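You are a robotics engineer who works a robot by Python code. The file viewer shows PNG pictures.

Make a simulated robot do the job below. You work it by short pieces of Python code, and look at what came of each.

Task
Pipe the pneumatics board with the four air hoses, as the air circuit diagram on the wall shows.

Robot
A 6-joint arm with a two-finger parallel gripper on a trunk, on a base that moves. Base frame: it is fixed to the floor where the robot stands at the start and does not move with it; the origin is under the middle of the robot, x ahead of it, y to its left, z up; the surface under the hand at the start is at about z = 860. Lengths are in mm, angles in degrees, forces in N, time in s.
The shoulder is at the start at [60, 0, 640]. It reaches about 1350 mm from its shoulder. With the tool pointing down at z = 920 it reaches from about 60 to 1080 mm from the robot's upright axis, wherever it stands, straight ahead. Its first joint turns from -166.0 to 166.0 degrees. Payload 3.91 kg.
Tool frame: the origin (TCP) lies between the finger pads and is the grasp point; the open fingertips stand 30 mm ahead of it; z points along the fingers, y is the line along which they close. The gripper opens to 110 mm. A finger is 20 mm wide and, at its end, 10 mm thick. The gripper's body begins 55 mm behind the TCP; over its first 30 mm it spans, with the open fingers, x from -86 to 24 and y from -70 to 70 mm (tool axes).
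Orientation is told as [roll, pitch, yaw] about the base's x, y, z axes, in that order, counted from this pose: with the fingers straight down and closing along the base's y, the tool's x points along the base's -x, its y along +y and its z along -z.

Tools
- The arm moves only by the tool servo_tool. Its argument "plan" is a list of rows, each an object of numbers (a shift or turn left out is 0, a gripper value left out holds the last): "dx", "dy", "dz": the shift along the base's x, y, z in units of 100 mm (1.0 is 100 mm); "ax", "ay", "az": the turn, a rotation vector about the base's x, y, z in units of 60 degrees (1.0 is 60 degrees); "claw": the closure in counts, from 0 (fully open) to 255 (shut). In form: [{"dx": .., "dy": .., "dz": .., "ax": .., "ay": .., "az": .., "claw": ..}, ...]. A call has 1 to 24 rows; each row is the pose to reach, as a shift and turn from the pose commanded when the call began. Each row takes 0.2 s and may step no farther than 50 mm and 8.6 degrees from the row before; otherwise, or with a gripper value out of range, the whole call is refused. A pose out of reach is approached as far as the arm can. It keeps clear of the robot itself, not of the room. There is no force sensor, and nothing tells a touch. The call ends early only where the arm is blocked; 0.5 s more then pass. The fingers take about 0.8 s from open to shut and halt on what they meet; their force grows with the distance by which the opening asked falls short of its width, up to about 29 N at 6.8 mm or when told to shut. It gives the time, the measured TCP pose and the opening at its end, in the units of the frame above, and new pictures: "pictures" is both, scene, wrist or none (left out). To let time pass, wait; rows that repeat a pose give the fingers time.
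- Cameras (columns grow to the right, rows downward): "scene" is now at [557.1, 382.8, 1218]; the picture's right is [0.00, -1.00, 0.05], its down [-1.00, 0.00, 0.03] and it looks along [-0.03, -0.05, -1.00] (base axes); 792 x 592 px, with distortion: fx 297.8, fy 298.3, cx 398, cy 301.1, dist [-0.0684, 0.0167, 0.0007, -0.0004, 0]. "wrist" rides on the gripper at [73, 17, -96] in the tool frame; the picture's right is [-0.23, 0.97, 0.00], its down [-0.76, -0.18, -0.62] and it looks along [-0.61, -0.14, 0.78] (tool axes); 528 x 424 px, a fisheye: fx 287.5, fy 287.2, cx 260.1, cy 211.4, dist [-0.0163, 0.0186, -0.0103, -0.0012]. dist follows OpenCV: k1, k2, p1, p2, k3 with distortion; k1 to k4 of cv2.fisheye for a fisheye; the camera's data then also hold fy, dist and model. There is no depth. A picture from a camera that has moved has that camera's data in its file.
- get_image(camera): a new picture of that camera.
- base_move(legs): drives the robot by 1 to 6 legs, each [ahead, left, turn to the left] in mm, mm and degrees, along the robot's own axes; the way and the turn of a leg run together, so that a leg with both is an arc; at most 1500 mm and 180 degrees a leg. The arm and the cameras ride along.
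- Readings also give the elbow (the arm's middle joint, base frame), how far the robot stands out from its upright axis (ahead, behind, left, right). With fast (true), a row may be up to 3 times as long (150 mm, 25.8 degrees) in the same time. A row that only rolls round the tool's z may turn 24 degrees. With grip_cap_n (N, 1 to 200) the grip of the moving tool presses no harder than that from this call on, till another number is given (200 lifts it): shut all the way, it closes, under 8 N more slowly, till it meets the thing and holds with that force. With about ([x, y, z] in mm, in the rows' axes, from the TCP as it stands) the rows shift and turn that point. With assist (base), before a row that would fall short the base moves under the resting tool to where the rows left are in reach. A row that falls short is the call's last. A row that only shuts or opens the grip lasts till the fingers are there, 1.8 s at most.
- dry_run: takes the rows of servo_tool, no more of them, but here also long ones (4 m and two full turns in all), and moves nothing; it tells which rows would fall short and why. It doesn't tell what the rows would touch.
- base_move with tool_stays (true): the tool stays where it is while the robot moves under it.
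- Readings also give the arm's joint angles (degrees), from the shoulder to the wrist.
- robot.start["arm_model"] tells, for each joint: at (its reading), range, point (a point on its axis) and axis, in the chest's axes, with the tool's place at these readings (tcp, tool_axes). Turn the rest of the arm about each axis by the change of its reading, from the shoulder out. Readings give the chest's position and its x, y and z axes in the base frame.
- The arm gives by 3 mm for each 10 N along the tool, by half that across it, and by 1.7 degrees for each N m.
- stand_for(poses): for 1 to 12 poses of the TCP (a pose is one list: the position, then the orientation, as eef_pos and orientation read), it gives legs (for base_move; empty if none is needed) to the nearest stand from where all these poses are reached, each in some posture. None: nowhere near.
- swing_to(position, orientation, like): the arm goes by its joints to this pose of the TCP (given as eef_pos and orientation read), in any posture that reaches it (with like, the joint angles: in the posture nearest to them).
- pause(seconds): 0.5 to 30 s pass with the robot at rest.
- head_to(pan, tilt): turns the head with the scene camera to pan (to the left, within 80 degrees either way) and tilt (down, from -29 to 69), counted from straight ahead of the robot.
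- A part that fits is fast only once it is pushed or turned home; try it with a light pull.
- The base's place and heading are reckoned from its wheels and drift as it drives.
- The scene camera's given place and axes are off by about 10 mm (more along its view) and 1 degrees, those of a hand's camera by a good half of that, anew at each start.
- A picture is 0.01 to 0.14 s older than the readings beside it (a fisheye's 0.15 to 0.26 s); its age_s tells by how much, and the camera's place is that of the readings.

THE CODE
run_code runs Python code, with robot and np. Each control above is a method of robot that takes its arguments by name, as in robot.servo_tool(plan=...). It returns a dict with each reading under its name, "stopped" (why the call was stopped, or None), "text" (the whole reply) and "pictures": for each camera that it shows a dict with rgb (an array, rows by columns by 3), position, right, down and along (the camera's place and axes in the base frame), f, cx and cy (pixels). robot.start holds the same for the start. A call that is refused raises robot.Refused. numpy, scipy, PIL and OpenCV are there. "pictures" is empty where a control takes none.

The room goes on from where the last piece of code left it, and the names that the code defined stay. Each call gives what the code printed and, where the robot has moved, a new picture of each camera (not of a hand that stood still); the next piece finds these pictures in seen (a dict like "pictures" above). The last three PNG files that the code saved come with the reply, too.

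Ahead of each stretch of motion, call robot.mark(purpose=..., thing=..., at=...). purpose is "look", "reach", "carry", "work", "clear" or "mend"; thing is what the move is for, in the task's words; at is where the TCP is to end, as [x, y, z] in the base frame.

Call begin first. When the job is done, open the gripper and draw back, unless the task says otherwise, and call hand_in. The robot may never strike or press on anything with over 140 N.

Request:
begin()

```text
The code runs in /workdir/runs/start0.
clock: 0.0
eef_pos: [449.1, 388.3, 1194.2]
orientation: [-0.1, 0.0, 0.0]
opening: 110.0
joint angles: [-45.0, -2.2, 0.0, 79.3, 0.0, 102.8, 45.0]
elbow: [76.5, 18.8, 1234.0]
robot x, y, heading: [-1.0, -1.5, -0.1]
stands out: [574.0, 305.0, 458.0, 305.0]
chest position: [61.5, 0.9, 638.6]
chest axes: [[1.0, 0.0, -0.0022], [0.0, 1.0, -0.0013], [0.0022, 0.0013, 1.0]]
head pan, tilt: [-2.9, 1.6]
at 0 s; pictures: scene, wrist
```

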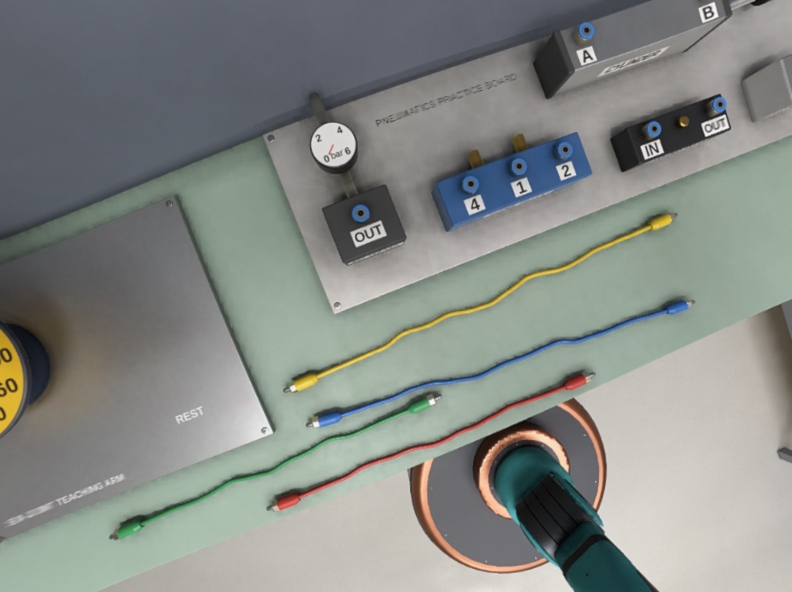

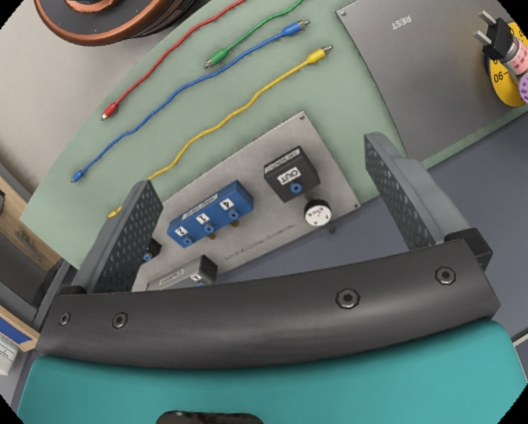

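```python
import pprint
s=robot.start
for k,v in s.items():
    if k=='pictures':
        for c,p in v.items():
            print(c,{a:(b if a!='rgb' else b.shape) for a,b in p.items()})
    else:
        print(k, v)
print([m for m in dir(robot) if not m.startswith('_')])
import os; print(os.listdir('.'))
```

```text
stopped None
text clock: 0.0
eef_pos: [449.1, 388.3, 1194.2]
orientation: [-0.1, 0.0, 0.0]
opening: 110.0
joint angles: [-45.0, -2.2, 0.0, 79.3, 0.0, 102.8, 45.0]
elbow: [76.5, 18.8, 1234.0]
robot x, y, heading: [-1.0, -1.5, -0.1]
stands out: [574.0, 305.0, 458.0, 305.0]
chest position: [61.5, 0.9, 638.6]
chest axes: [[1.0, 0.0, -0.0022], [0.0, 1.0, -0.0013], [0.0022, 0.0013, 1.0]]
head pan, tilt: [-2.9, 1.6]
clock 0.0
eef_pos [449.1, 388.3, 1194.2]
orientation [-0.1, 0.0, 0.0]
opening 110.0
joint angles [-45.0, -2.2, 0.0, 79.3, 0.0, 102.8, 45.0]
elbow [76.5, 18.8, 1234.0]
robot x, y, heading [-1.0, -1.5, -0.1]
stands out [574.0, 305.0, 458.0, 305.0]
chest position [61.5, 0.9, 638.6]
chest axes [[1.0, 0.0, -0.0022], [0.0, 1.0, -0.0013], [0.0022, 0.0013, 1.0]]
head pan, tilt [-2.9, 1.6]
scene {'position': array([ 557.1,  382.8, 1218. ]), 'right': array([ 0.    , -0.9986,  0.0522]), 'down': array([-0.9996,  0.0015,  0.0283]), 'along': array([-0.0283, -0.0522, -0.9982]), 'f': 297.8, 'cx': 398.0, 'cy': 301.1, 'fy': 298.3, 'dist': array([-0.0684,  0.0167,  0.0007, -0.0004,  0.    ]), 'model': 'radial', 'age_s': 0.037, 'rgb': (592, 792, 3)}
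wrist {'position': array([ 378.4,  404.8, 1289.2]), 'right': array([ 0.2267,  0.9739, -0.0024]), 'down': array([ 0.7625, -0.1759,  0.6225]), 'along': array([ 0.6059, -0.1431, -0.7825]), 'f': 287.5, 'cx': 260.1, 'cy': 211.4, 'fy': 287.2, 'dist': array([-0.0163,  0.0186, -0.0103, -0.0012]), 'model': 'fisheye', 'age_s': 0.207, 'rgb': (424, 528, 3)}
arm_model {'at': [-44.97, -2.16, 0.0, 79.33, -0.05, 102.77, 44.96], 'range': [[-164.0, 164.0], [-84.0, 118.0], [0.0, 0.0], [2.0, 147.0], [-164.0, 164.0], [-115.0, 115.0], [-172.0, 172.0]], 'point': [[-1.1, -0.6, -149.3], [-1.4, -0.8, 0.7], [-6.6, -5.8, 178.4], [14.1, 15.3, 594.8], [127.5, 128.6, 679.2], [384.0, 384.9, 762.8], [384.2, 385.0, 692.8]], 'axis': [[0.0022, 0.0013, -1.0], [-0.7067, 0.7075, -0.0007], [0.0, 0.0, 0.0], [-0.7067, 0.7075, -0.0007], [0.6894, 0.6888, 0.2245], [-0.7066, 0.7077, -0.0015], [0.0036, 0.0015, -1.0]], 'slides': [False, False, False, False, False, False, False], 'tcp': [384.7, 385.2, 557.8], 'tool_axes': [[-1.0, 0.0, -0.0036], [0.0, 1.0, 0.0015], [0.0036, 0.0015, -1.0]]}
['Refused', 'start']
['now.json', '.link', '.new', '.mark', '.shown', 'printed.txt', 'pics']
at 0 s; pictures: none, as the robot has not moved
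```

```python
import cv2, numpy as np
from PIL import Image
from scipy.spatial.transform import Rotation as Rot
np.set_printoptions(precision=2,suppress=True,linewidth=150)
P={}
P['s0']=robot.start['pictures']['scene']; P['w0']=robot.start['pictures']['wrist']
def Kof(p): return np.array([[p['f'],0,p['cx']],[0,p.get('fy',p['f']),p['cy']],[0,0,1.]])
def Rof(p):
    M=np.array([p['right'],p['down'],p['along']],float).T
    u,_,vt=np.linalg.svd(M); return u@vt
def ray(p,uv):
    uv=np.array(uv,float).reshape(-1,1,2)
    if p['model']=='fisheye': n=cv2.fisheye.undistortPoints(uv,Kof(p),np.array(p['dist'],float)[:4])
    else: n=cv2.undistortPointsIter(uv,Kof(p),np.array(p['dist'],float),None,None,(3,100,1e-9))
    n=n.reshape(-1,2); d=np.c_[n,np.ones(len(n))]@Rof(p).T
    return d/np.linalg.norm(d,axis=1,keepdims=True)
def onz(p,uv,z):
    d=ray(p,uv); o=np.array(p['position'],float)
    r=o+d*((z-o[2])/d[:,2])[:,None]
    return r[0] if len(r)==1 else r
def proj(p,X):
    X=np.array(X,float).reshape(-1,3); c=(X-np.array(p['position']))@Rof(p)
    if p['model']=='fisheye':
        r=np.hypot(c[:,0],c[:,1])+1e-12; th=np.arctan2(r,c[:,2]); k=p['dist']
        td=th*(1+k[0]*th**2+k[1]*th**4+k[2]*th**6+k[3]*th**8)
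        uv=np.c_[p['f']*td*c[:,0]/r+p['cx'],p['fy']*td*c[:,1]/r+p['cy']]
    else:
        uv=cv2.projectPoints(c,np.zeros(3),np.zeros(3),Kof(p),np.array(p['dist'],float))[0].reshape(-1,2)
    return uv[0] if len(uv)==1 else uv
def crop(p,x0,y0,x1,y1,k=4,name='c.png',grid=True,marks=None):
    im=p['rgb'] if isinstance(p,dict) else p
    c=cv2.resize(np.ascontiguousarray(im[y0:y1,x0:x1]),None,fx=k,fy=k,interpolation=cv2.INTER_CUBIC)
    if grid:
        st=10 if (x1-x0)<160 else (20 if (x1-x0)<330 else 50)
        for x in range((x0//st+1)*st,x1,st):
            X=int((x-x0+.5)*k); cv2.line(c,(X,0),(X,8),(255,255,0),1); cv2.putText(c,str(x),(X-12,20),0,.38,(255,255,0),1)
        for y in range((y0//st+1)*st,y1,st):
            Y=int((y-y0+.5)*k); cv2.line(c,(0,Y),(8,Y),(255,255,0),1); cv2.putText(c,str(y),(10,Y+4),0,.38,(255,255,0),1)
    if marks is not None:
        for m in np.array(marks).reshape(-1,2):
            cv2.drawMarker(c,(int(round((m[0]-x0+.5)*k-.5)),int(round((m[1]-y0+.5)*k-.5))),(255,0,255),cv2.MARKER_CROSS,9,1)
    if name: Image.fromarray(c).save(name)
    return c
print(onz(P['s0'],[(0,240),(270,135),(100,590),(790,300),(338,312),(500,50)],860))
robot.mark(purpose='look',thing='air circuit diagram on the wall',at=[449,388,1194])
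r=robot.head_to(pan=45,tilt=-29)
P['s1']=r['pictures']['scene']; print(r['text'])
print({a:b for a,b in P['s1'].items() if a!='rgb'})
```

```text
[[ 621.19  840.61  860.  ]
 [ 745.82  517.39  860.  ]
 [ 185.26  739.    860.  ]
 [ 548.25 -185.87  860.  ]
 [ 534.04  435.94  860.  ]
 [ 862.99  235.24  860.  ]]
clock: 1.6
eef_pos: [449.3, 388.5, 1193.9]
orientation: [-0.1, 0.1, 0.0]
opening: 110.0
joint angles: [-45.0, -2.1, 0.0, 79.3, -0.1, 102.8, 45.0]
elbow: [76.5, 18.8, 1234.0]
robot x, y, heading: [-1.0, -1.5, -0.1]
stands out: [613.0, 305.0, 466.0, 305.0]
chest position: [61.5, 0.9, 638.6]
chest axes: [[1.0, 0.0, -0.0022], [0.0, 1.0, -0.0013], [0.0022, 0.0013, 1.0]]
head pan, tilt: [45.0, -28.6]
{'position': array([ 607.6,  445.4, 1266.2]), 'right': array([-0.  , -0.71, -0.71]), 'down': array([-0.88,  0.34, -0.34]), 'along': array([ 0.48,  0.62, -0.62]), 'f': 297.8, 'cx': 398.0, 'cy': 301.1, 'fy': 298.3, 'dist': array([-0.07,  0.02,  0.  , -0.  ,  0.  ]), 'model': 'radial', 'age_s': 0.025}
at 2 s; pictures: scene, wrist
```

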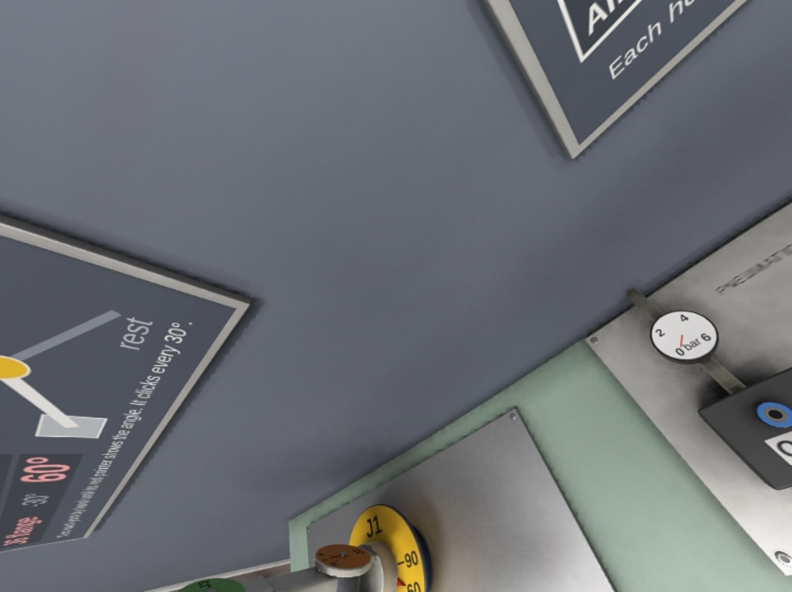

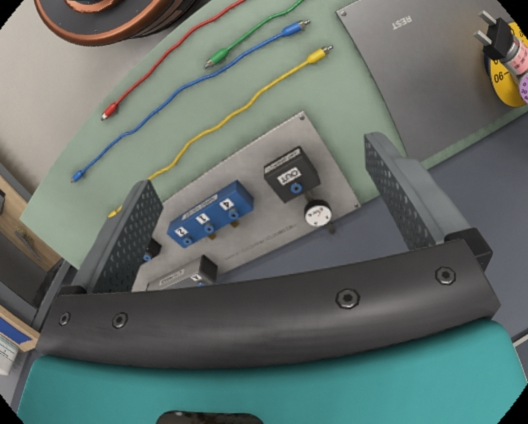

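```python
def onplane(p,uv,n,dd):
    d=ray(p,uv); o=np.array(p['position'],float); n=np.array(n,float)
    r=o+d*((dd-o@n)/(d@n))[:,None]
    return r[0] if len(r)==1 else r
print(onplane(P['s1'],[(573,158),(745,0),(483,0),(254,299)],[.933,.36,0],885))
robot.mark(purpose='look',thing='air circuit diagram on the wall',at=[449,388,1194])
r=robot.head_to(pan=-65,tilt=-29)
P['s2']=r['pictures']['scene']; print(r['text'])
print({a:b for a,b in P['s2'].items() if a!='rgb'})
```

```text
[[ 775.34  448.91 1103.81]
 [ 811.34  355.6  1103.52]
 [ 774.85  450.19 1210.38]
 [ 703.2   635.86 1212.22]]
clock: 3.8
eef_pos: [449.3, 388.5, 1193.9]
orientation: [-0.1, 0.1, 0.0]
opening: 110.0
joint angles: [-45.0, -2.1, 0.0, 79.3, -0.1, 102.8, 45.0]
elbow: [76.5, 18.8, 1234.0]
robot x, y, heading: [-1.0, -1.5, -0.1]
stands out: [613.0, 305.0, 459.0, 305.0]
chest position: [61.5, 0.9, 638.6]
chest axes: [[1.0, 0.0, -0.0022], [0.0, 1.0, -0.0013], [0.0022, 0.0013, 1.0]]
head pan, tilt: [-65.0, -28.6]
{'position': array([ 607.6,  315.8, 1289.2]), 'right': array([ 0.  , -0.42,  0.91]), 'down': array([-0.88, -0.43, -0.2 ]), 'along': array([ 0.48, -0.8 , -0.37]), 'f': 297.8, 'cx': 398.0, 'cy': 301.1, 'fy': 298.3, 'dist': array([-0.07,  0.02,  0.  , -0.  ,  0.  ]), 'model': 'radial', 'age_s': 0.031}
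at 4 s; pictures: scene, wrist
```

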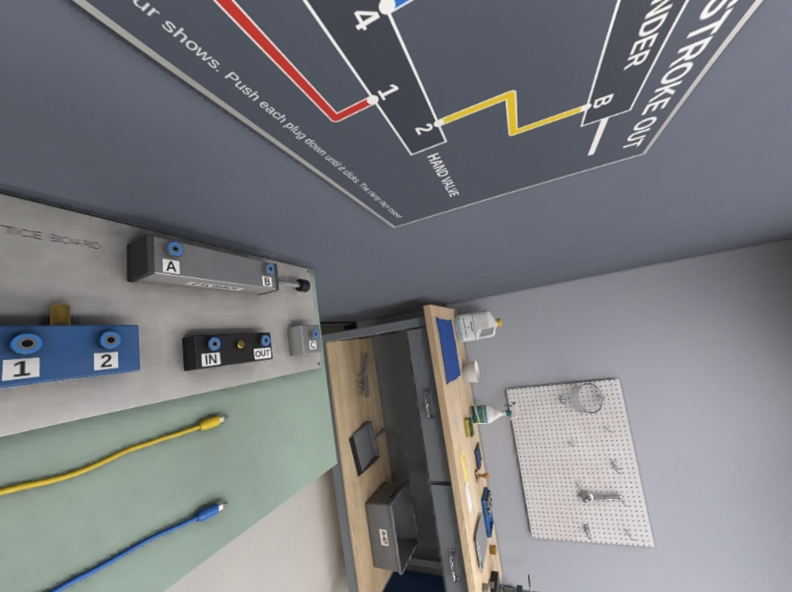

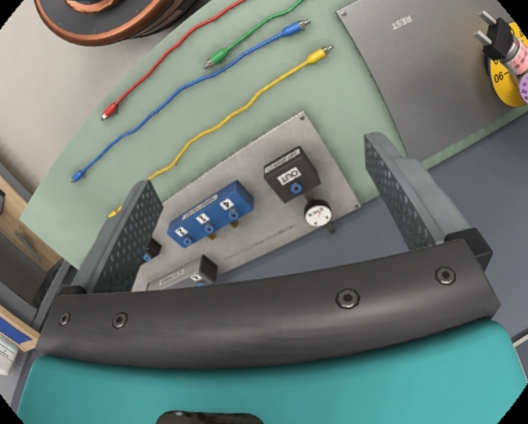

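```python
nW=np.array([.933,.36,0]); nW/=np.linalg.norm(nW); uW=np.array([nW[1],-nW[0],0])
def rect(p,o,eu,ev,W,H,s=1.0):
    a,b=np.meshgrid(np.arange(int(W*s))/s,np.arange(int(H*s))/s)
    X=np.array(o,float)+a[...,None]*np.array(eu)+b[...,None]*np.array(ev)
    Xf=X.reshape(-1,3); c=(Xf-np.array(p['position']))@Rof(p)
    if p['model']=='fisheye':
        uv=proj(p,Xf); bad=c[:,2]<0.1*np.linalg.norm(c,axis=1)
    else:
        x=c[:,0]/c[:,2]; y=c[:,1]/c[:,2]; r2=x*x+y*y; k1,k2,p1,p2,k3=p['dist']
        f=1+k1*r2+k2*r2**2+k3*r2**3
        uv=np.c_[p['f']*(x*f+2*p1*x*y+p2*(r2+2*x*x))+p['cx'],p['fy']*(y*f+p1*(r2+2*y*y)+2*p2*x*y)+p['cy']]
        bad=(c[:,2]<=0)|(r2>5)
    uv[bad]=-10
    m=uv.reshape(a.shape+(2,)).astype(np.float32)
    return cv2.remap(p['rgb'],m[...,0],m[...,1],cv2.INTER_CUBIC)
o=nW*885+uW*(-200)+np.array([0,0,1600])
A=rect(P['s1'],o,uW,[0,0,-1],750,600,1.5); B=rect(P['s2'],o,uW,[0,0,-1],750,600,1.5)
Image.fromarray(np.where(B.sum(2,keepdims=True)>0,B,A)).save('wall.png')
print(o)
```

```text
[ 753.67  505.18 1600.  ]
at 4 s; pictures: wall.png
```

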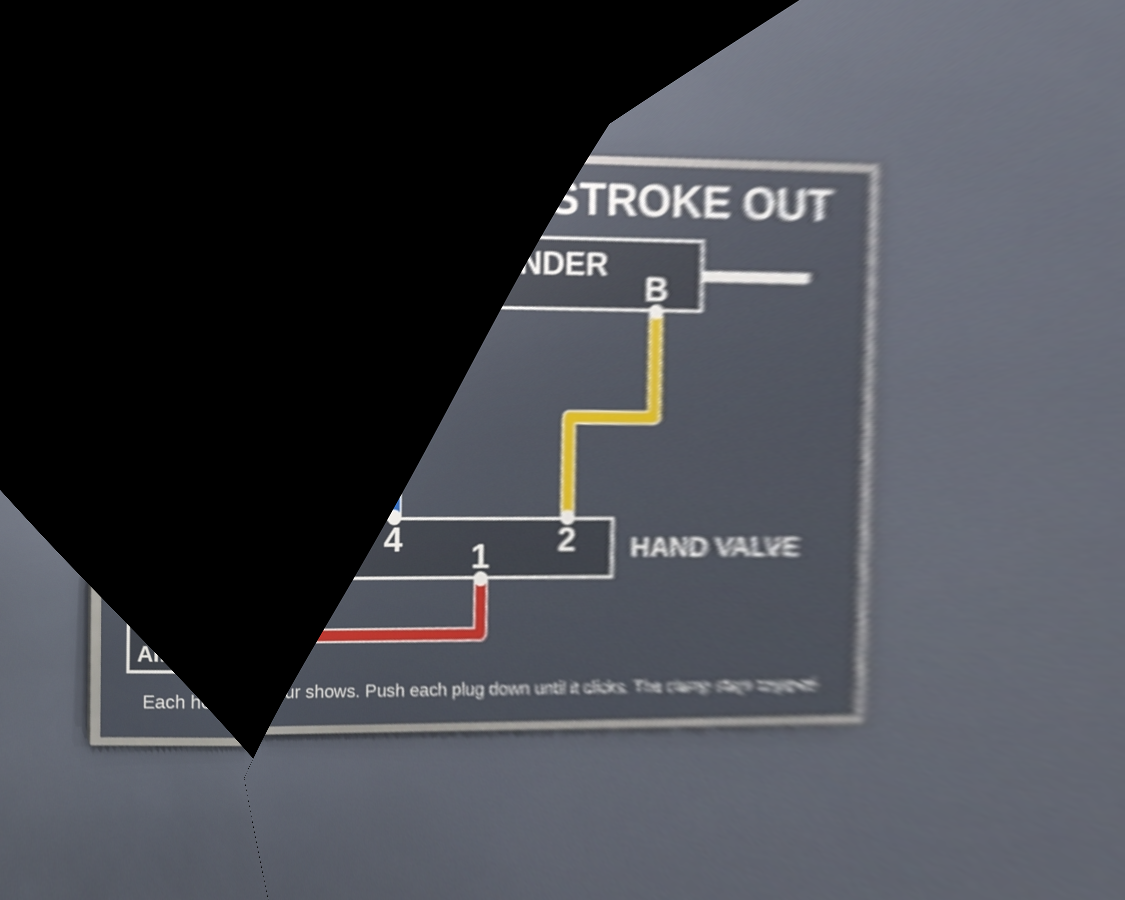

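```python
crop(P['s0'],260,80,620,330,3,'c1.png')
crop(P['s0'],520,0,792,240,4,'c2.png')
crop(P['s0'],255,350,465,530,5,'c3.png')
```

```text
at 4 s; pictures: c1.png, c2.png, c3.png
```

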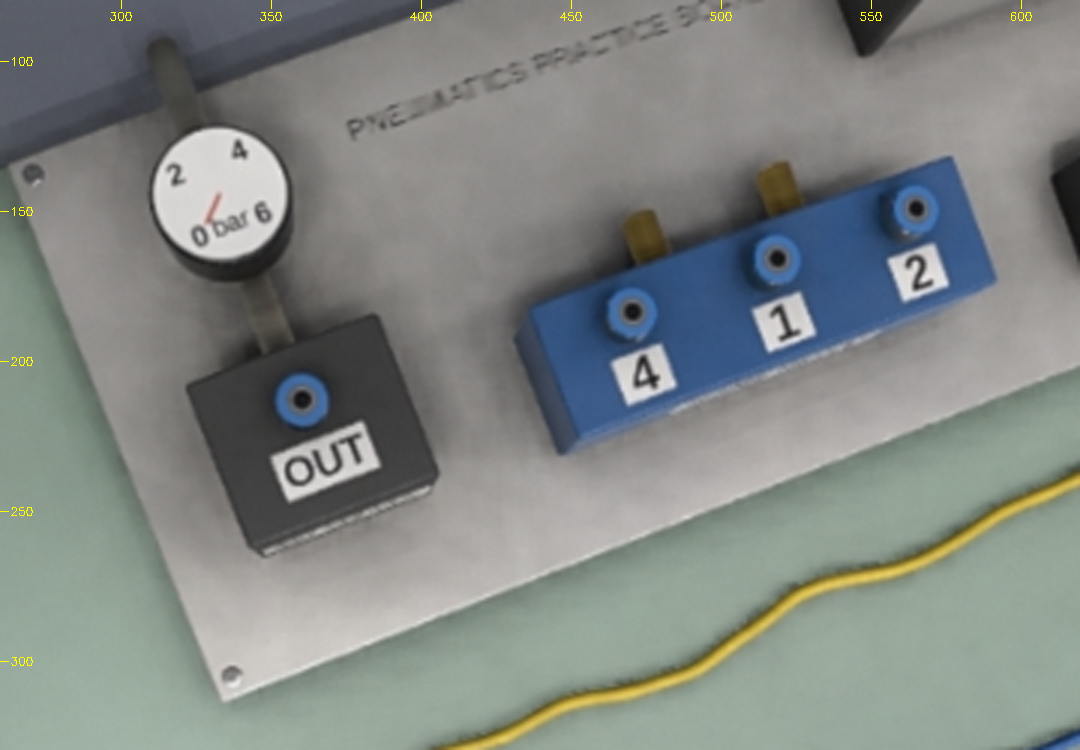

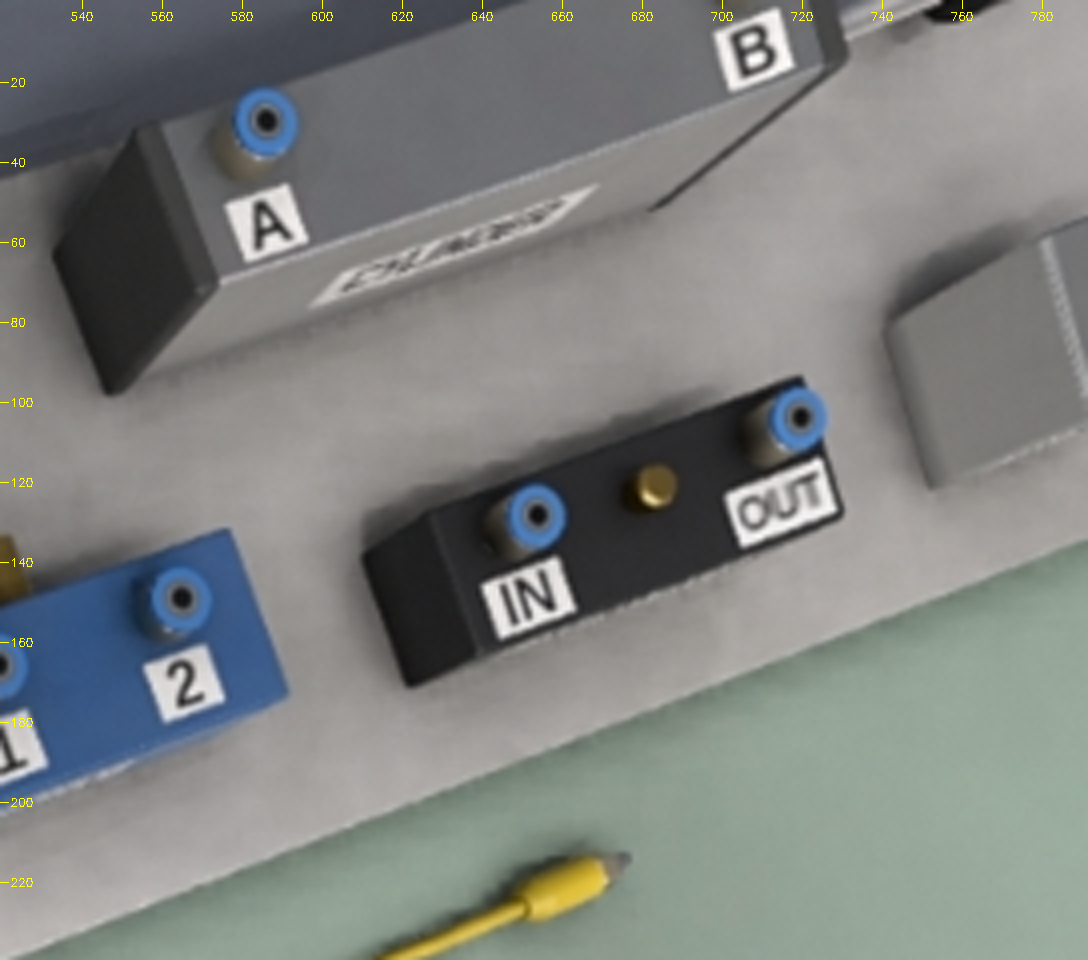

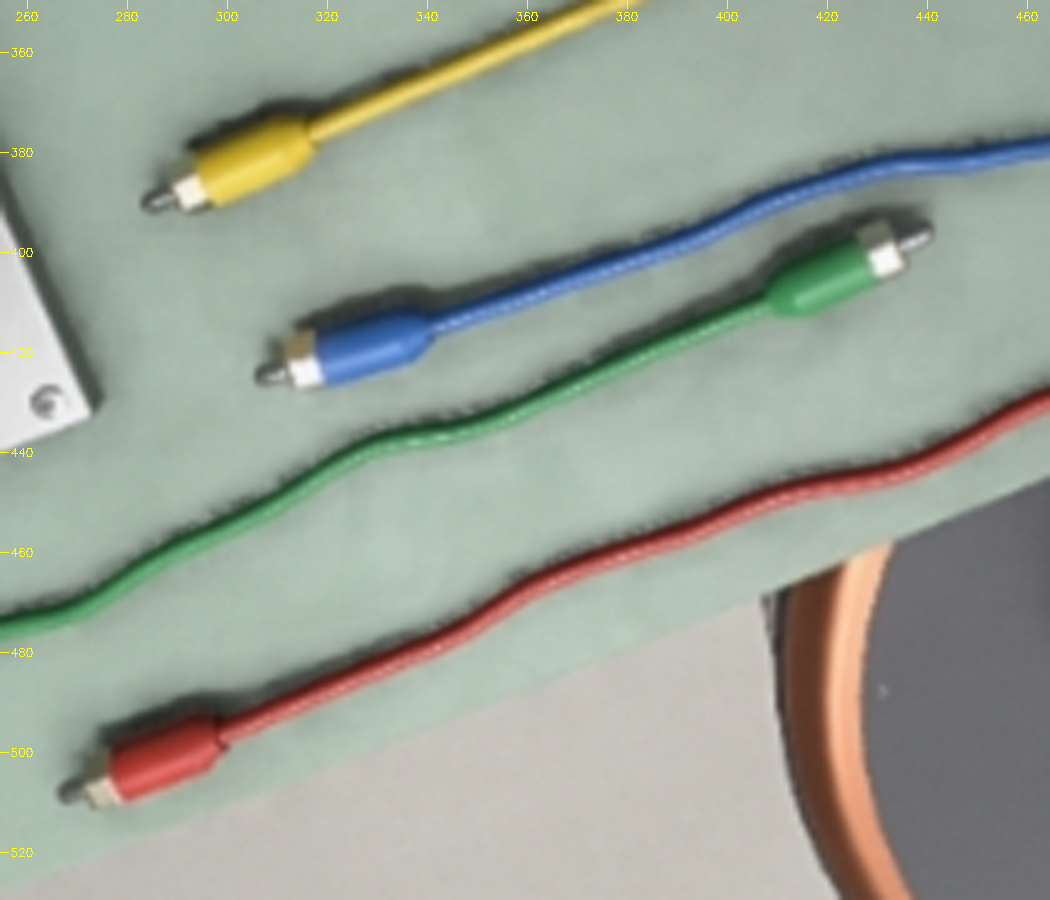

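```python
crop(P['s2'],0,220,340,440,3,'c1.png')
crop(P['w0'],60,0,380,300,3,'c2.png')
crop(P['s1'],560,260,792,592,3,'c3.png')
```

```text
at 4 s; pictures: c1.png, c2.png, c3.png
```

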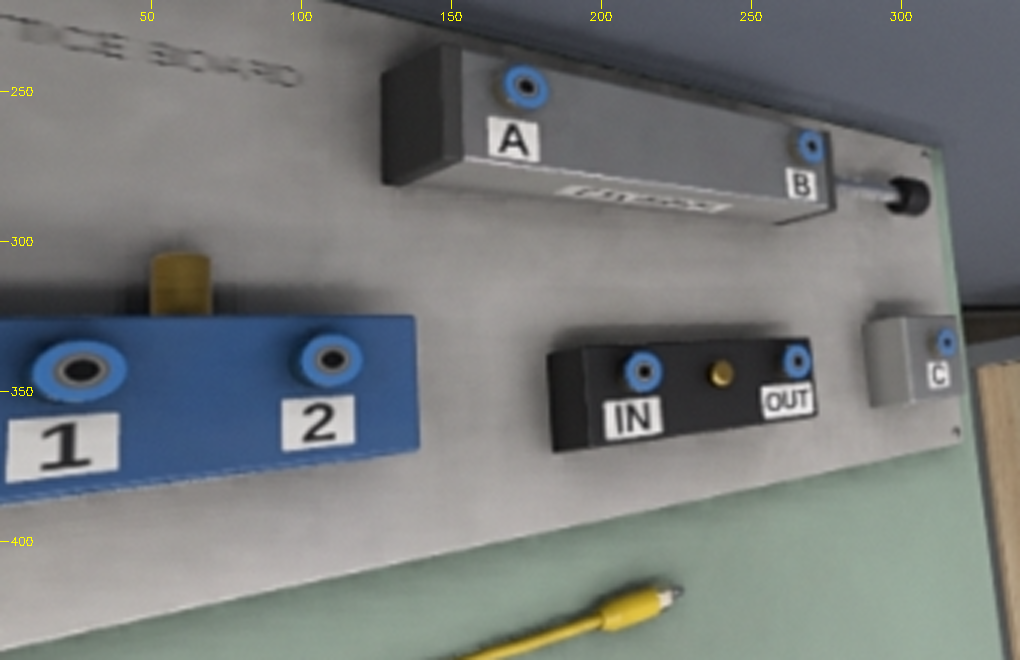

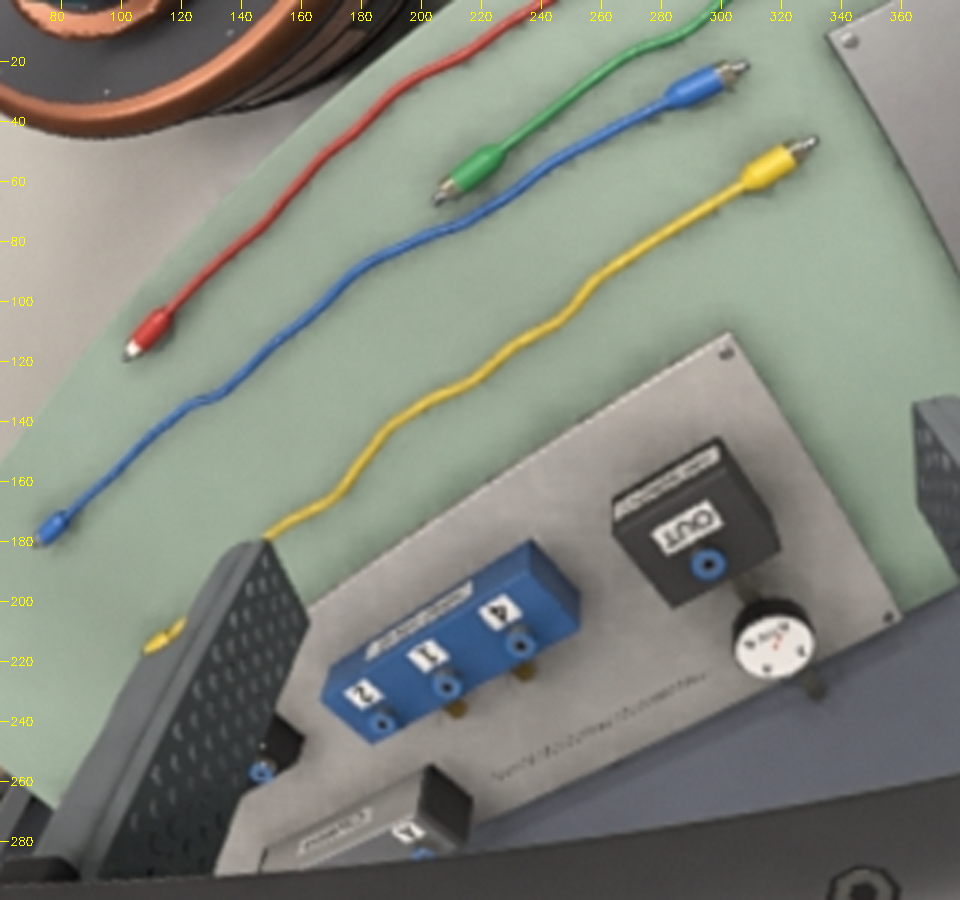

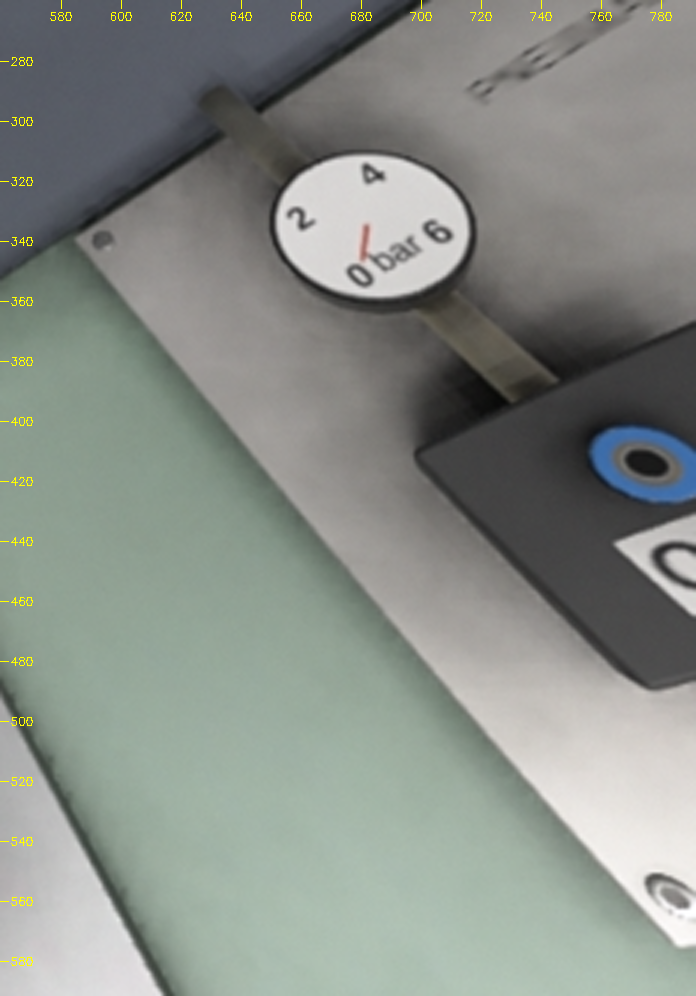

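```python
from scipy.optimize import least_squares
OBS={
's0':dict(OUT=(360.2,212.5),p4=(470.2,183.2),p1=(518.8,165.5),p2=(565.2,148.8),gauge=(332.8,143.8),sBL=(270.5,137.5),sFL=(336.8,305.2),cFL=(334.2,313.5),A=(586.3,29.5),IN=(654,128),fOUT=(719.8,103.8),knob=(683.8,120.8),yR=(677,213.8),yL=(282.9,390.5),bL=(305.5,425.1),gR=(441.3,395.5),ts=(264.1,429.9),rR=(595,374.5)),
's2':dict(p1=(26.2,342.8),p2=(110.2,339.2),A=(174.8,248.2),IN=(214.2,343.2),fOUT=(265.5,339.8),knob=(240.2,343.8),yR=(226.8,416.8)),
'w0':dict(OUT=(295.5,187.5),p4=(233.2,214.2),p1=(208.5,228.2),p2=(187.2,240.5),IN=(146.8,256.5),gauge=(317.8,214.5),sFL=(301.5,116.8),sBL=(355.5,205.2),cFL=(303.2,110.5),yL=(332.2,46.2),bL=(309.2,21.5),gR=(204.2,67.5),rR=(100.8,119.5),ts=(342.8,12.8)),
's1':dict(OUT=(775.2,413.5),gauge=(683.2,334.5),sBL=(593.8,339.5),sFL=(783.8,557.2),cFL=(786.8,575.5))}
def corr(p,e):
    q=dict(p); R=Rof(p); R2=R@Rot.from_rotvec(np.radians(e[3:6])).as_matrix()
    q['position']=np.array(p['position'],float)+R@np.array(e[:3]); q['right'],q['down'],q['along']=R2.T
    return q
def tri(ps,uvs):
    A=np.zeros((3,3)); b=np.zeros(3)
    for p,uv in zip(ps,uvs):
        d=ray(p,uv)[0]; M=np.eye(3)-np.outer(d,d); A+=M; b+=M@np.array(p['position'],float)
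    return np.linalg.solve(A,b)
def BA(OBS,extra=None,verbose=True,sig=0.5):
    names=sorted({n for o in OBS.values() for n in o if sum(n in oo for oo in OBS.values())>=2}); pics=list(OBS)
    X0=np.array([tri([P[k] for k in pics if n in OBS[k]],[OBS[k][n] for k in pics if n in OBS[k]]) for n in names])
    def un(x): return x[:6],x[6:12],x[12:12+6*len(pics)].reshape(-1,6),dict(zip(names,x[12+6*len(pics):].reshape(-1,3)))
    def f(x):
        es,ew,ep,X=un(x); res=[es/np.array([6,6,10,.7,.7,.7]),ew/np.array([3.5,3.5,6,.4,.4,.4]),(ep/np.array([.4,.4,.4,.08,.08,.08])).ravel()]
        for i,k in enumerate(pics):
            q=corr(P[k],(es if k[0]=='s' else ew)+ep[i]); ns=[n for n in OBS[k] if n in X]
            if ns: res.append(((proj(q,[X[n] for n in ns]).reshape(-1,2)-np.array([OBS[k][n] for n in ns]))/sig).ravel())
        if extra: res.append(np.array(extra(X),float))
        return np.concatenate(res)
    x0=np.r_[np.zeros(12+6*len(pics)),X0.ravel()]
    s=least_squares(f,x0,loss='soft_l1',f_scale=2.0,x_scale='jac')
    es,ew,ep,X=un(s.x); C=np.linalg.inv(s.jac.T@s.jac); sd=np.sqrt(np.diag(C)); S=un(sd)
    if verbose:
        print('cost',s.cost,'n',len(s.fun)-len(s.x)); print('es',es,S[0]); print('ew',ew,S[1])
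        for n in names: print(n,X[n],S[3][n])
        for i,k in enumerate(pics):
            q=corr(P[k],(es if k[0]=='s' else ew)+ep[i]); ns=[n for n in OBS[k] if n in X]
            if ns:
                e=np.linalg.norm(proj(q,[X[n] for n in ns]).reshape(-1,2)-np.array([OBS[k][n] for n in ns]),axis=1); print(k,'rms %.2f'%np.sqrt((e**2).mean()),'worst',ns[e.argmax()],'%.2f'%e.max())
    return es,ew,dict(zip(pics,ep)),X
def ex(X):
    zs=np.array([X[n][2] for n in ['yR','yL','bL','gR','rR']])
    return list((zs-zs.mean())/1.0)+[(zs.mean()-867)/5,(X['p1'][2]-X['p4'][2])/.3,(X['p1'][2]-X['p2'][2])/.3,(X['IN'][2]-X['fOUT'][2])/.3,(X['sBL'][2]-X['sFL'][2])/.5]
es,ew,ep,X=BA(OBS,ex)
```

```text
cost 7.232005189872811 n 44
es [-1.08 -0.57  3.89 -0.9   0.28 -0.27] [1.26 1.96 1.42 0.17 0.24 0.1 ]
ew [ 3.12  0.65  0.01  0.07 -0.08  0.05] [2.08 2.37 2.37 0.26 0.25 0.2 ]
A [827.02 173.01 924.9 ] [4.56 3.99 5.18]
IN [740.59  77.18 906.19] [3.64 4.83 4.92]
OUT [631.24 404.42 919.66] [2.55 1.98 4.53]
bL [394.84 472.97 866.84] [3.03 2.6  4.74]
cFL [527.93 437.97 869.45] [2.44 2.24 4.99]
fOUT [773.52  -5.44 906.2 ] [4.08 6.1  4.92]
gR [428.49 311.24 866.34] [2.89 2.55 4.74]
gauge [702.17 432.74 910.78] [3.11 2.11 4.93]
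knob [753.97  35.2  902.29] [3.98 5.8  5.32]
p1 [685.61 241.41 914.1 ] [2.79 2.78 4.62]
p2 [706.28 189.92 914.1 ] [3.   3.35 4.62]
p4 [665.02 293.25 914.1 ] [2.69 2.42 4.62]
rR [450.28 112.56 866.93] [2.89 4.2  4.75]
sBL [729.13 510.83 869.05] [3.33 2.67 5.01]
sFL [538.01 434.59 869.  ] [2.43 2.23 4.99]
ts [388.18 523.15 865.31] [3.13 2.91 5.24]
yL [436.69 498.92 866.44] [2.79 2.71 4.74]
yR [656.33   2.61 866.59] [3.02 5.44 4.76]
s0 rms 0.22 worst cFL 0.39
s2 rms 0.11 worst yR 0.18
w0 rms 0.36 worst cFL 0.61
s1 rms 0.16 worst gauge 0.23
at 4 s; pictures: none, as the robot has not moved
```

```python
th=np.arctan2(*(X['p2']-X['p4'])[[1,0]])+np.pi/2; print('wall heading',np.degrees(th))
V=np.array([np.cos(th),np.sin(th),0]); U=np.array([V[1],-V[0],0]); Z=np.array([0,0,1.])
def uvz(p): p=np.array(p,float); return np.stack([p@U,p@V,p@Z],-1)
def xyz(u,v,z): return u*U+v*V+z*Z
for n in X: print(n,uvz(X[n]))
s0=corr(P['s0'],es); s1=corr(P['s1'],es); s2=corr(P['s2'],es); w0=corr(P['w0'],ew)
print('B',uvz(onz(s2,(269.8,268.2),925)),'C',uvz(onz(s2,(315.2,333.5),925)))
print('plugs',uvz(onz(s0,[(266.1,508.9),(299,497),(110,538),(146,520),(695,303),(666,311)],867)))
print('table edge',uvz(onz(s0,[(100,590),(410,466),(785,302)],860)), uvz(onz(s2,[(337,466)],860)))
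print('plate',uvz(onz(s0,[(273,432),(175,195),(0,537)],865)))
for z in [900,1000,1100,1150,1200]: print(z,uvz(onz(w0,(480,15),z)),uvz(onz(s1,(342,560),z)),uvz(onz(s1,(210,585),z)))
# top view of the table
o=xyz(-700,900,867); Image.fromarray(rect(s0,o,U,-V,1150,500,1.0)).save('top.png')
```

```text
wall heading 21.762896526896345
A [145.95 832.22 924.9 ]
IN [202.91 716.42 906.19]
OUT [-141.55  736.19  919.66]
bL [-292.87  542.06  866.84]
cFL [-211.02  652.69  869.45]
fOUT [291.84 716.37 906.2 ]
gR [-130.19  513.35  866.34]
gauge [-141.56  812.57  910.78]
knob [246.86 713.28 902.29]
p1 [ 30.   726.25 914.1 ]
p2 [ 85.48 726.35 914.1 ]
p4 [-25.78 726.35 914.1 ]
rR [ 62.41 459.92 866.93]
sBL [-204.09  866.56  869.05]
sFL [-204.14  660.79  869.  ]
ts [-341.94  554.48  865.31]
yL [-301.45  590.54  866.44]
yR [240.93 610.52 866.59]
B [296.31 832.23 925.  ] C [394.58 720.68 925.  ]
plugs [[-380.12  461.71  867.  ]
 [-336.75  460.86  867.  ]
 [-571.47  499.12  867.  ]
 [-521.96  503.42  867.  ]
 [ 227.02  491.9   867.  ]
 [ 183.11  498.1   867.  ]]
table edge [[-618.38  438.82  860.  ]
 [-197.96  440.99  860.  ]
 [ 365.95  438.12  860.  ]] [495.08 433.63 860.  ]
plate [[-333.37  547.98  865.  ]
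 [-331.72  847.7   865.  ]
 [-683.43  552.11  865.  ]]
900 [-546.76  636.13  900.  ] [-699.48  767.11  900.  ] [-1289.16   825.63   900.  ]
1000 [-467.48  602.14 1000.  ] [-559.87  757.69 1000.  ] [-987.87  800.16 1000.  ]
1100 [-388.21  568.16 1100.  ] [-420.25  748.26 1100.  ] [-686.58  774.69 1100.  ]
1150 [-348.57  551.17 1150.  ] [-350.45  743.55 1150.  ] [-535.94  761.95 1150.  ]
1200 [-308.94  534.17 1200.  ] [-280.64  738.83 1200.  ] [-385.29  749.22 1200.  ]
at 4 s; pictures: top.png
```

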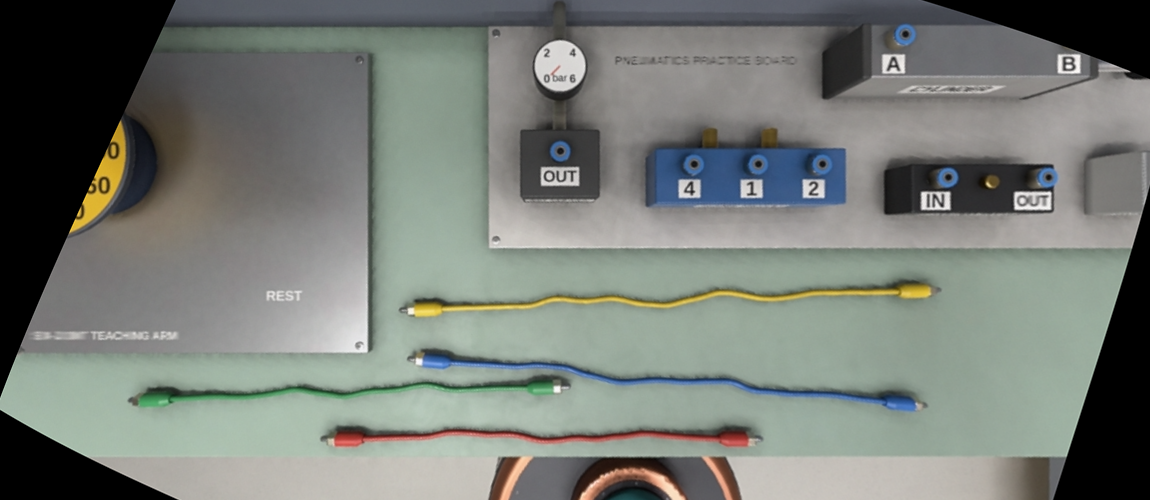

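```python
a=np.radians(17); print(449*np.cos(a)-388*np.sin(a),449*np.sin(a)+388*np.cos(a))
robot.mark(purpose='look',thing='air circuit diagram on the wall',at=[316,502,1194])
r=robot.base_move(legs=[[0,0,17]])
P['s3']=r['pictures']['scene']; print(r['text'])
s3=corr(P['s3'],es)
o=xyz(-200,878,1550)
Image.fromarray(rect(s3,o,U,-Z,650,500,1.8)).save('wall.png')
```

```text
315.94061399498105 502.32114073416653
clock: 5.1
eef_pos: [317.3, 502.7, 1193.8]
orientation: [-0.2, 0.0, 17.0]
opening: 110.0
joint angles: [-45.0, -2.1, 0.0, 79.3, -0.1, 102.8, 44.9]
elbow: [68.0, 35.9, 1235.9]
robot x, y, heading: [2.4, -1.7, 16.9]
stands out: [613.0, 305.0, 459.0, 305.0]
chest position: [58.6, 18.9, 639.2]
chest axes: [[0.9566, 0.2915, -0.0021], [-0.2915, 0.9566, -0.0015], [0.0015, 0.0021, 1.0]]
head pan, tilt: [-65.0, -28.6]
at 5 s; pictures: scene, wrist, wall.png
```

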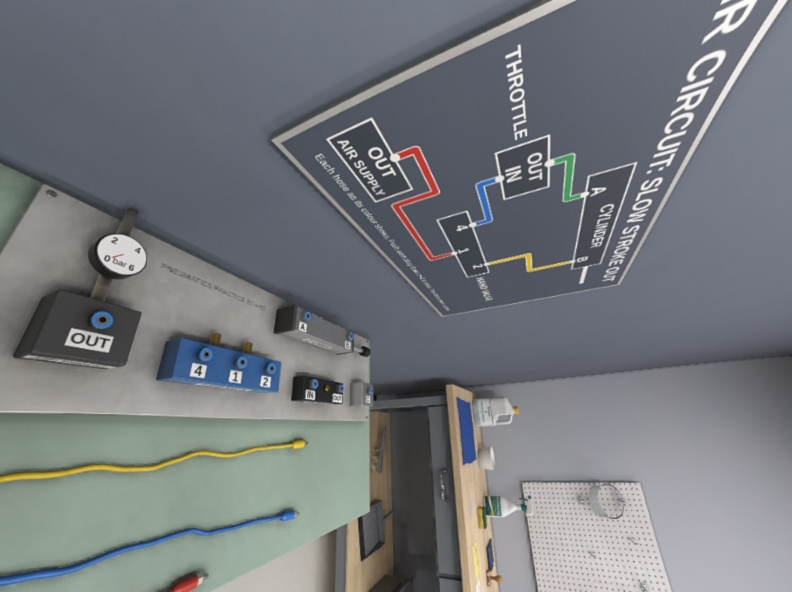

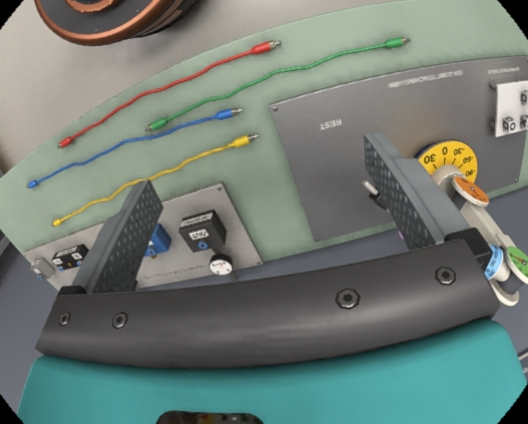

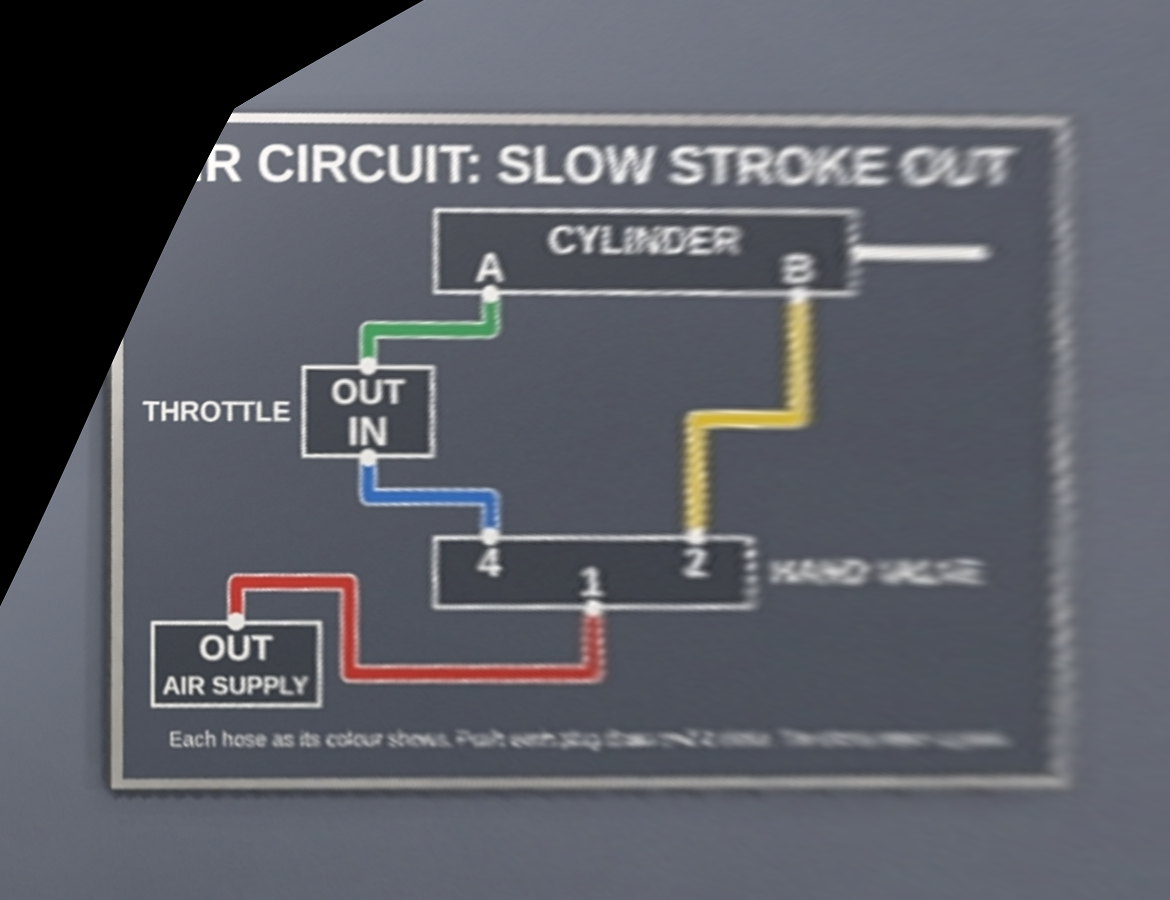

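```python
robot.mark(purpose='look',thing='pneumatics board and hoses',at=[317,503,1194])
r=robot.head_to(pan=-28,tilt=-4)
P['s4']=r['pictures']['scene']; print(r['text'])
r2=robot.get_image(camera='wrist'); print(r2.keys()); P['w1']=r2['pictures']['wrist']
R0=np.array([[-1,0,0],[0,1,0],[0,0,-1.]])
def Rtool(o): return Rot.from_euler('xyz',o,degrees=True).as_matrix()@R0
def ori(R): return Rot.from_matrix(R@R0.T).as_euler('xyz',degrees=True)
for rr,p in [(robot.start,P['w0']),(r,P['w1']),(r,seen['wrist'])]:
    Rt=Rtool(rr['orientation']); print(Rt.T@(np.array(p['position'])-rr['eef_pos']), (Rt.T@Rof(p)).T.round(4).tolist())
print(r2['text'])
```

```text
clock: 6.5
eef_pos: [317.4, 502.6, 1193.8]
orientation: [-0.2, 0.1, 16.9]
opening: 110.0
joint angles: [-45.0, -2.1, 0.0, 79.3, 0.0, 102.8, 45.0]
elbow: [68.0, 35.9, 1235.9]
robot x, y, heading: [2.4, -1.7, 16.9]
stands out: [583.0, 305.0, 459.0, 305.0]
chest position: [58.8, 18.8, 639.2]
chest axes: [[0.9566, 0.2914, -0.0022], [-0.2914, 0.9566, -0.0013], [0.0018, 0.0019, 1.0]]
head pan, tilt: [-28.1, -3.9]
dict_keys(['stopped', 'text', 'taken', 'pictures'])
[ 70.7   16.33 -95.03] [[-0.2267, 0.974, 0.0008], [-0.7625, -0.177, -0.6223], [-0.6059, -0.1417, 0.7828]]
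[ 71.06  16.4  -94.63] [[-0.2266, 0.974, -0.0016], [-0.7609, -0.178, -0.6239], [-0.608, -0.1402, 0.7815]]
[ 71.32  16.59 -94.53] [[-0.2261, 0.9741, -0.0005], [-0.7603, -0.1768, -0.6251], [-0.609, -0.141, 0.7805]]
taken
at 7 s; pictures: scene, wrist
```

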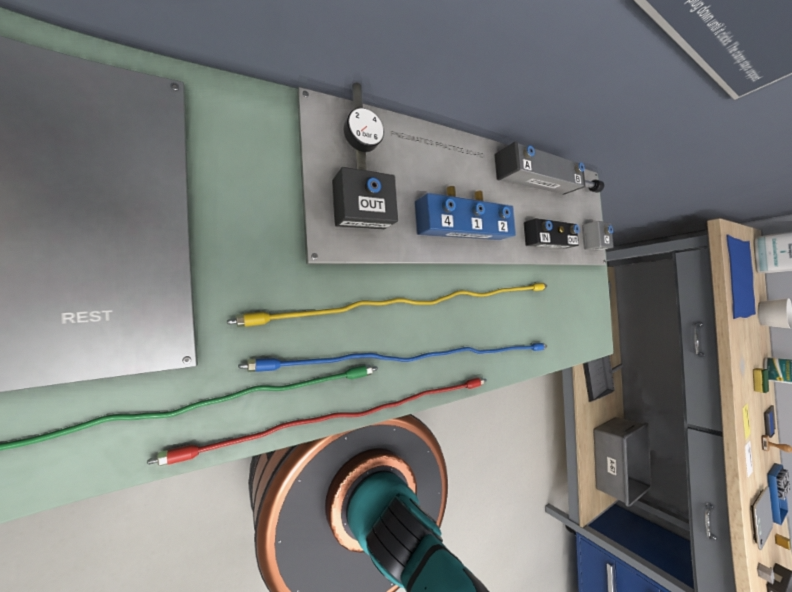

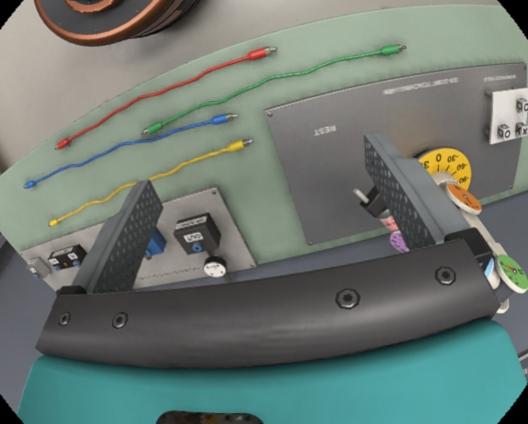

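```python
crop(P['s4'],290,70,630,310,3,'c1.png')
crop(P['s4'],135,295,395,485,4,'c2.png')
crop(P['w1'],10,30,420,300,3,'c3.png')
```

```text
at 7 s; pictures: c1.png, c2.png, c3.png
```

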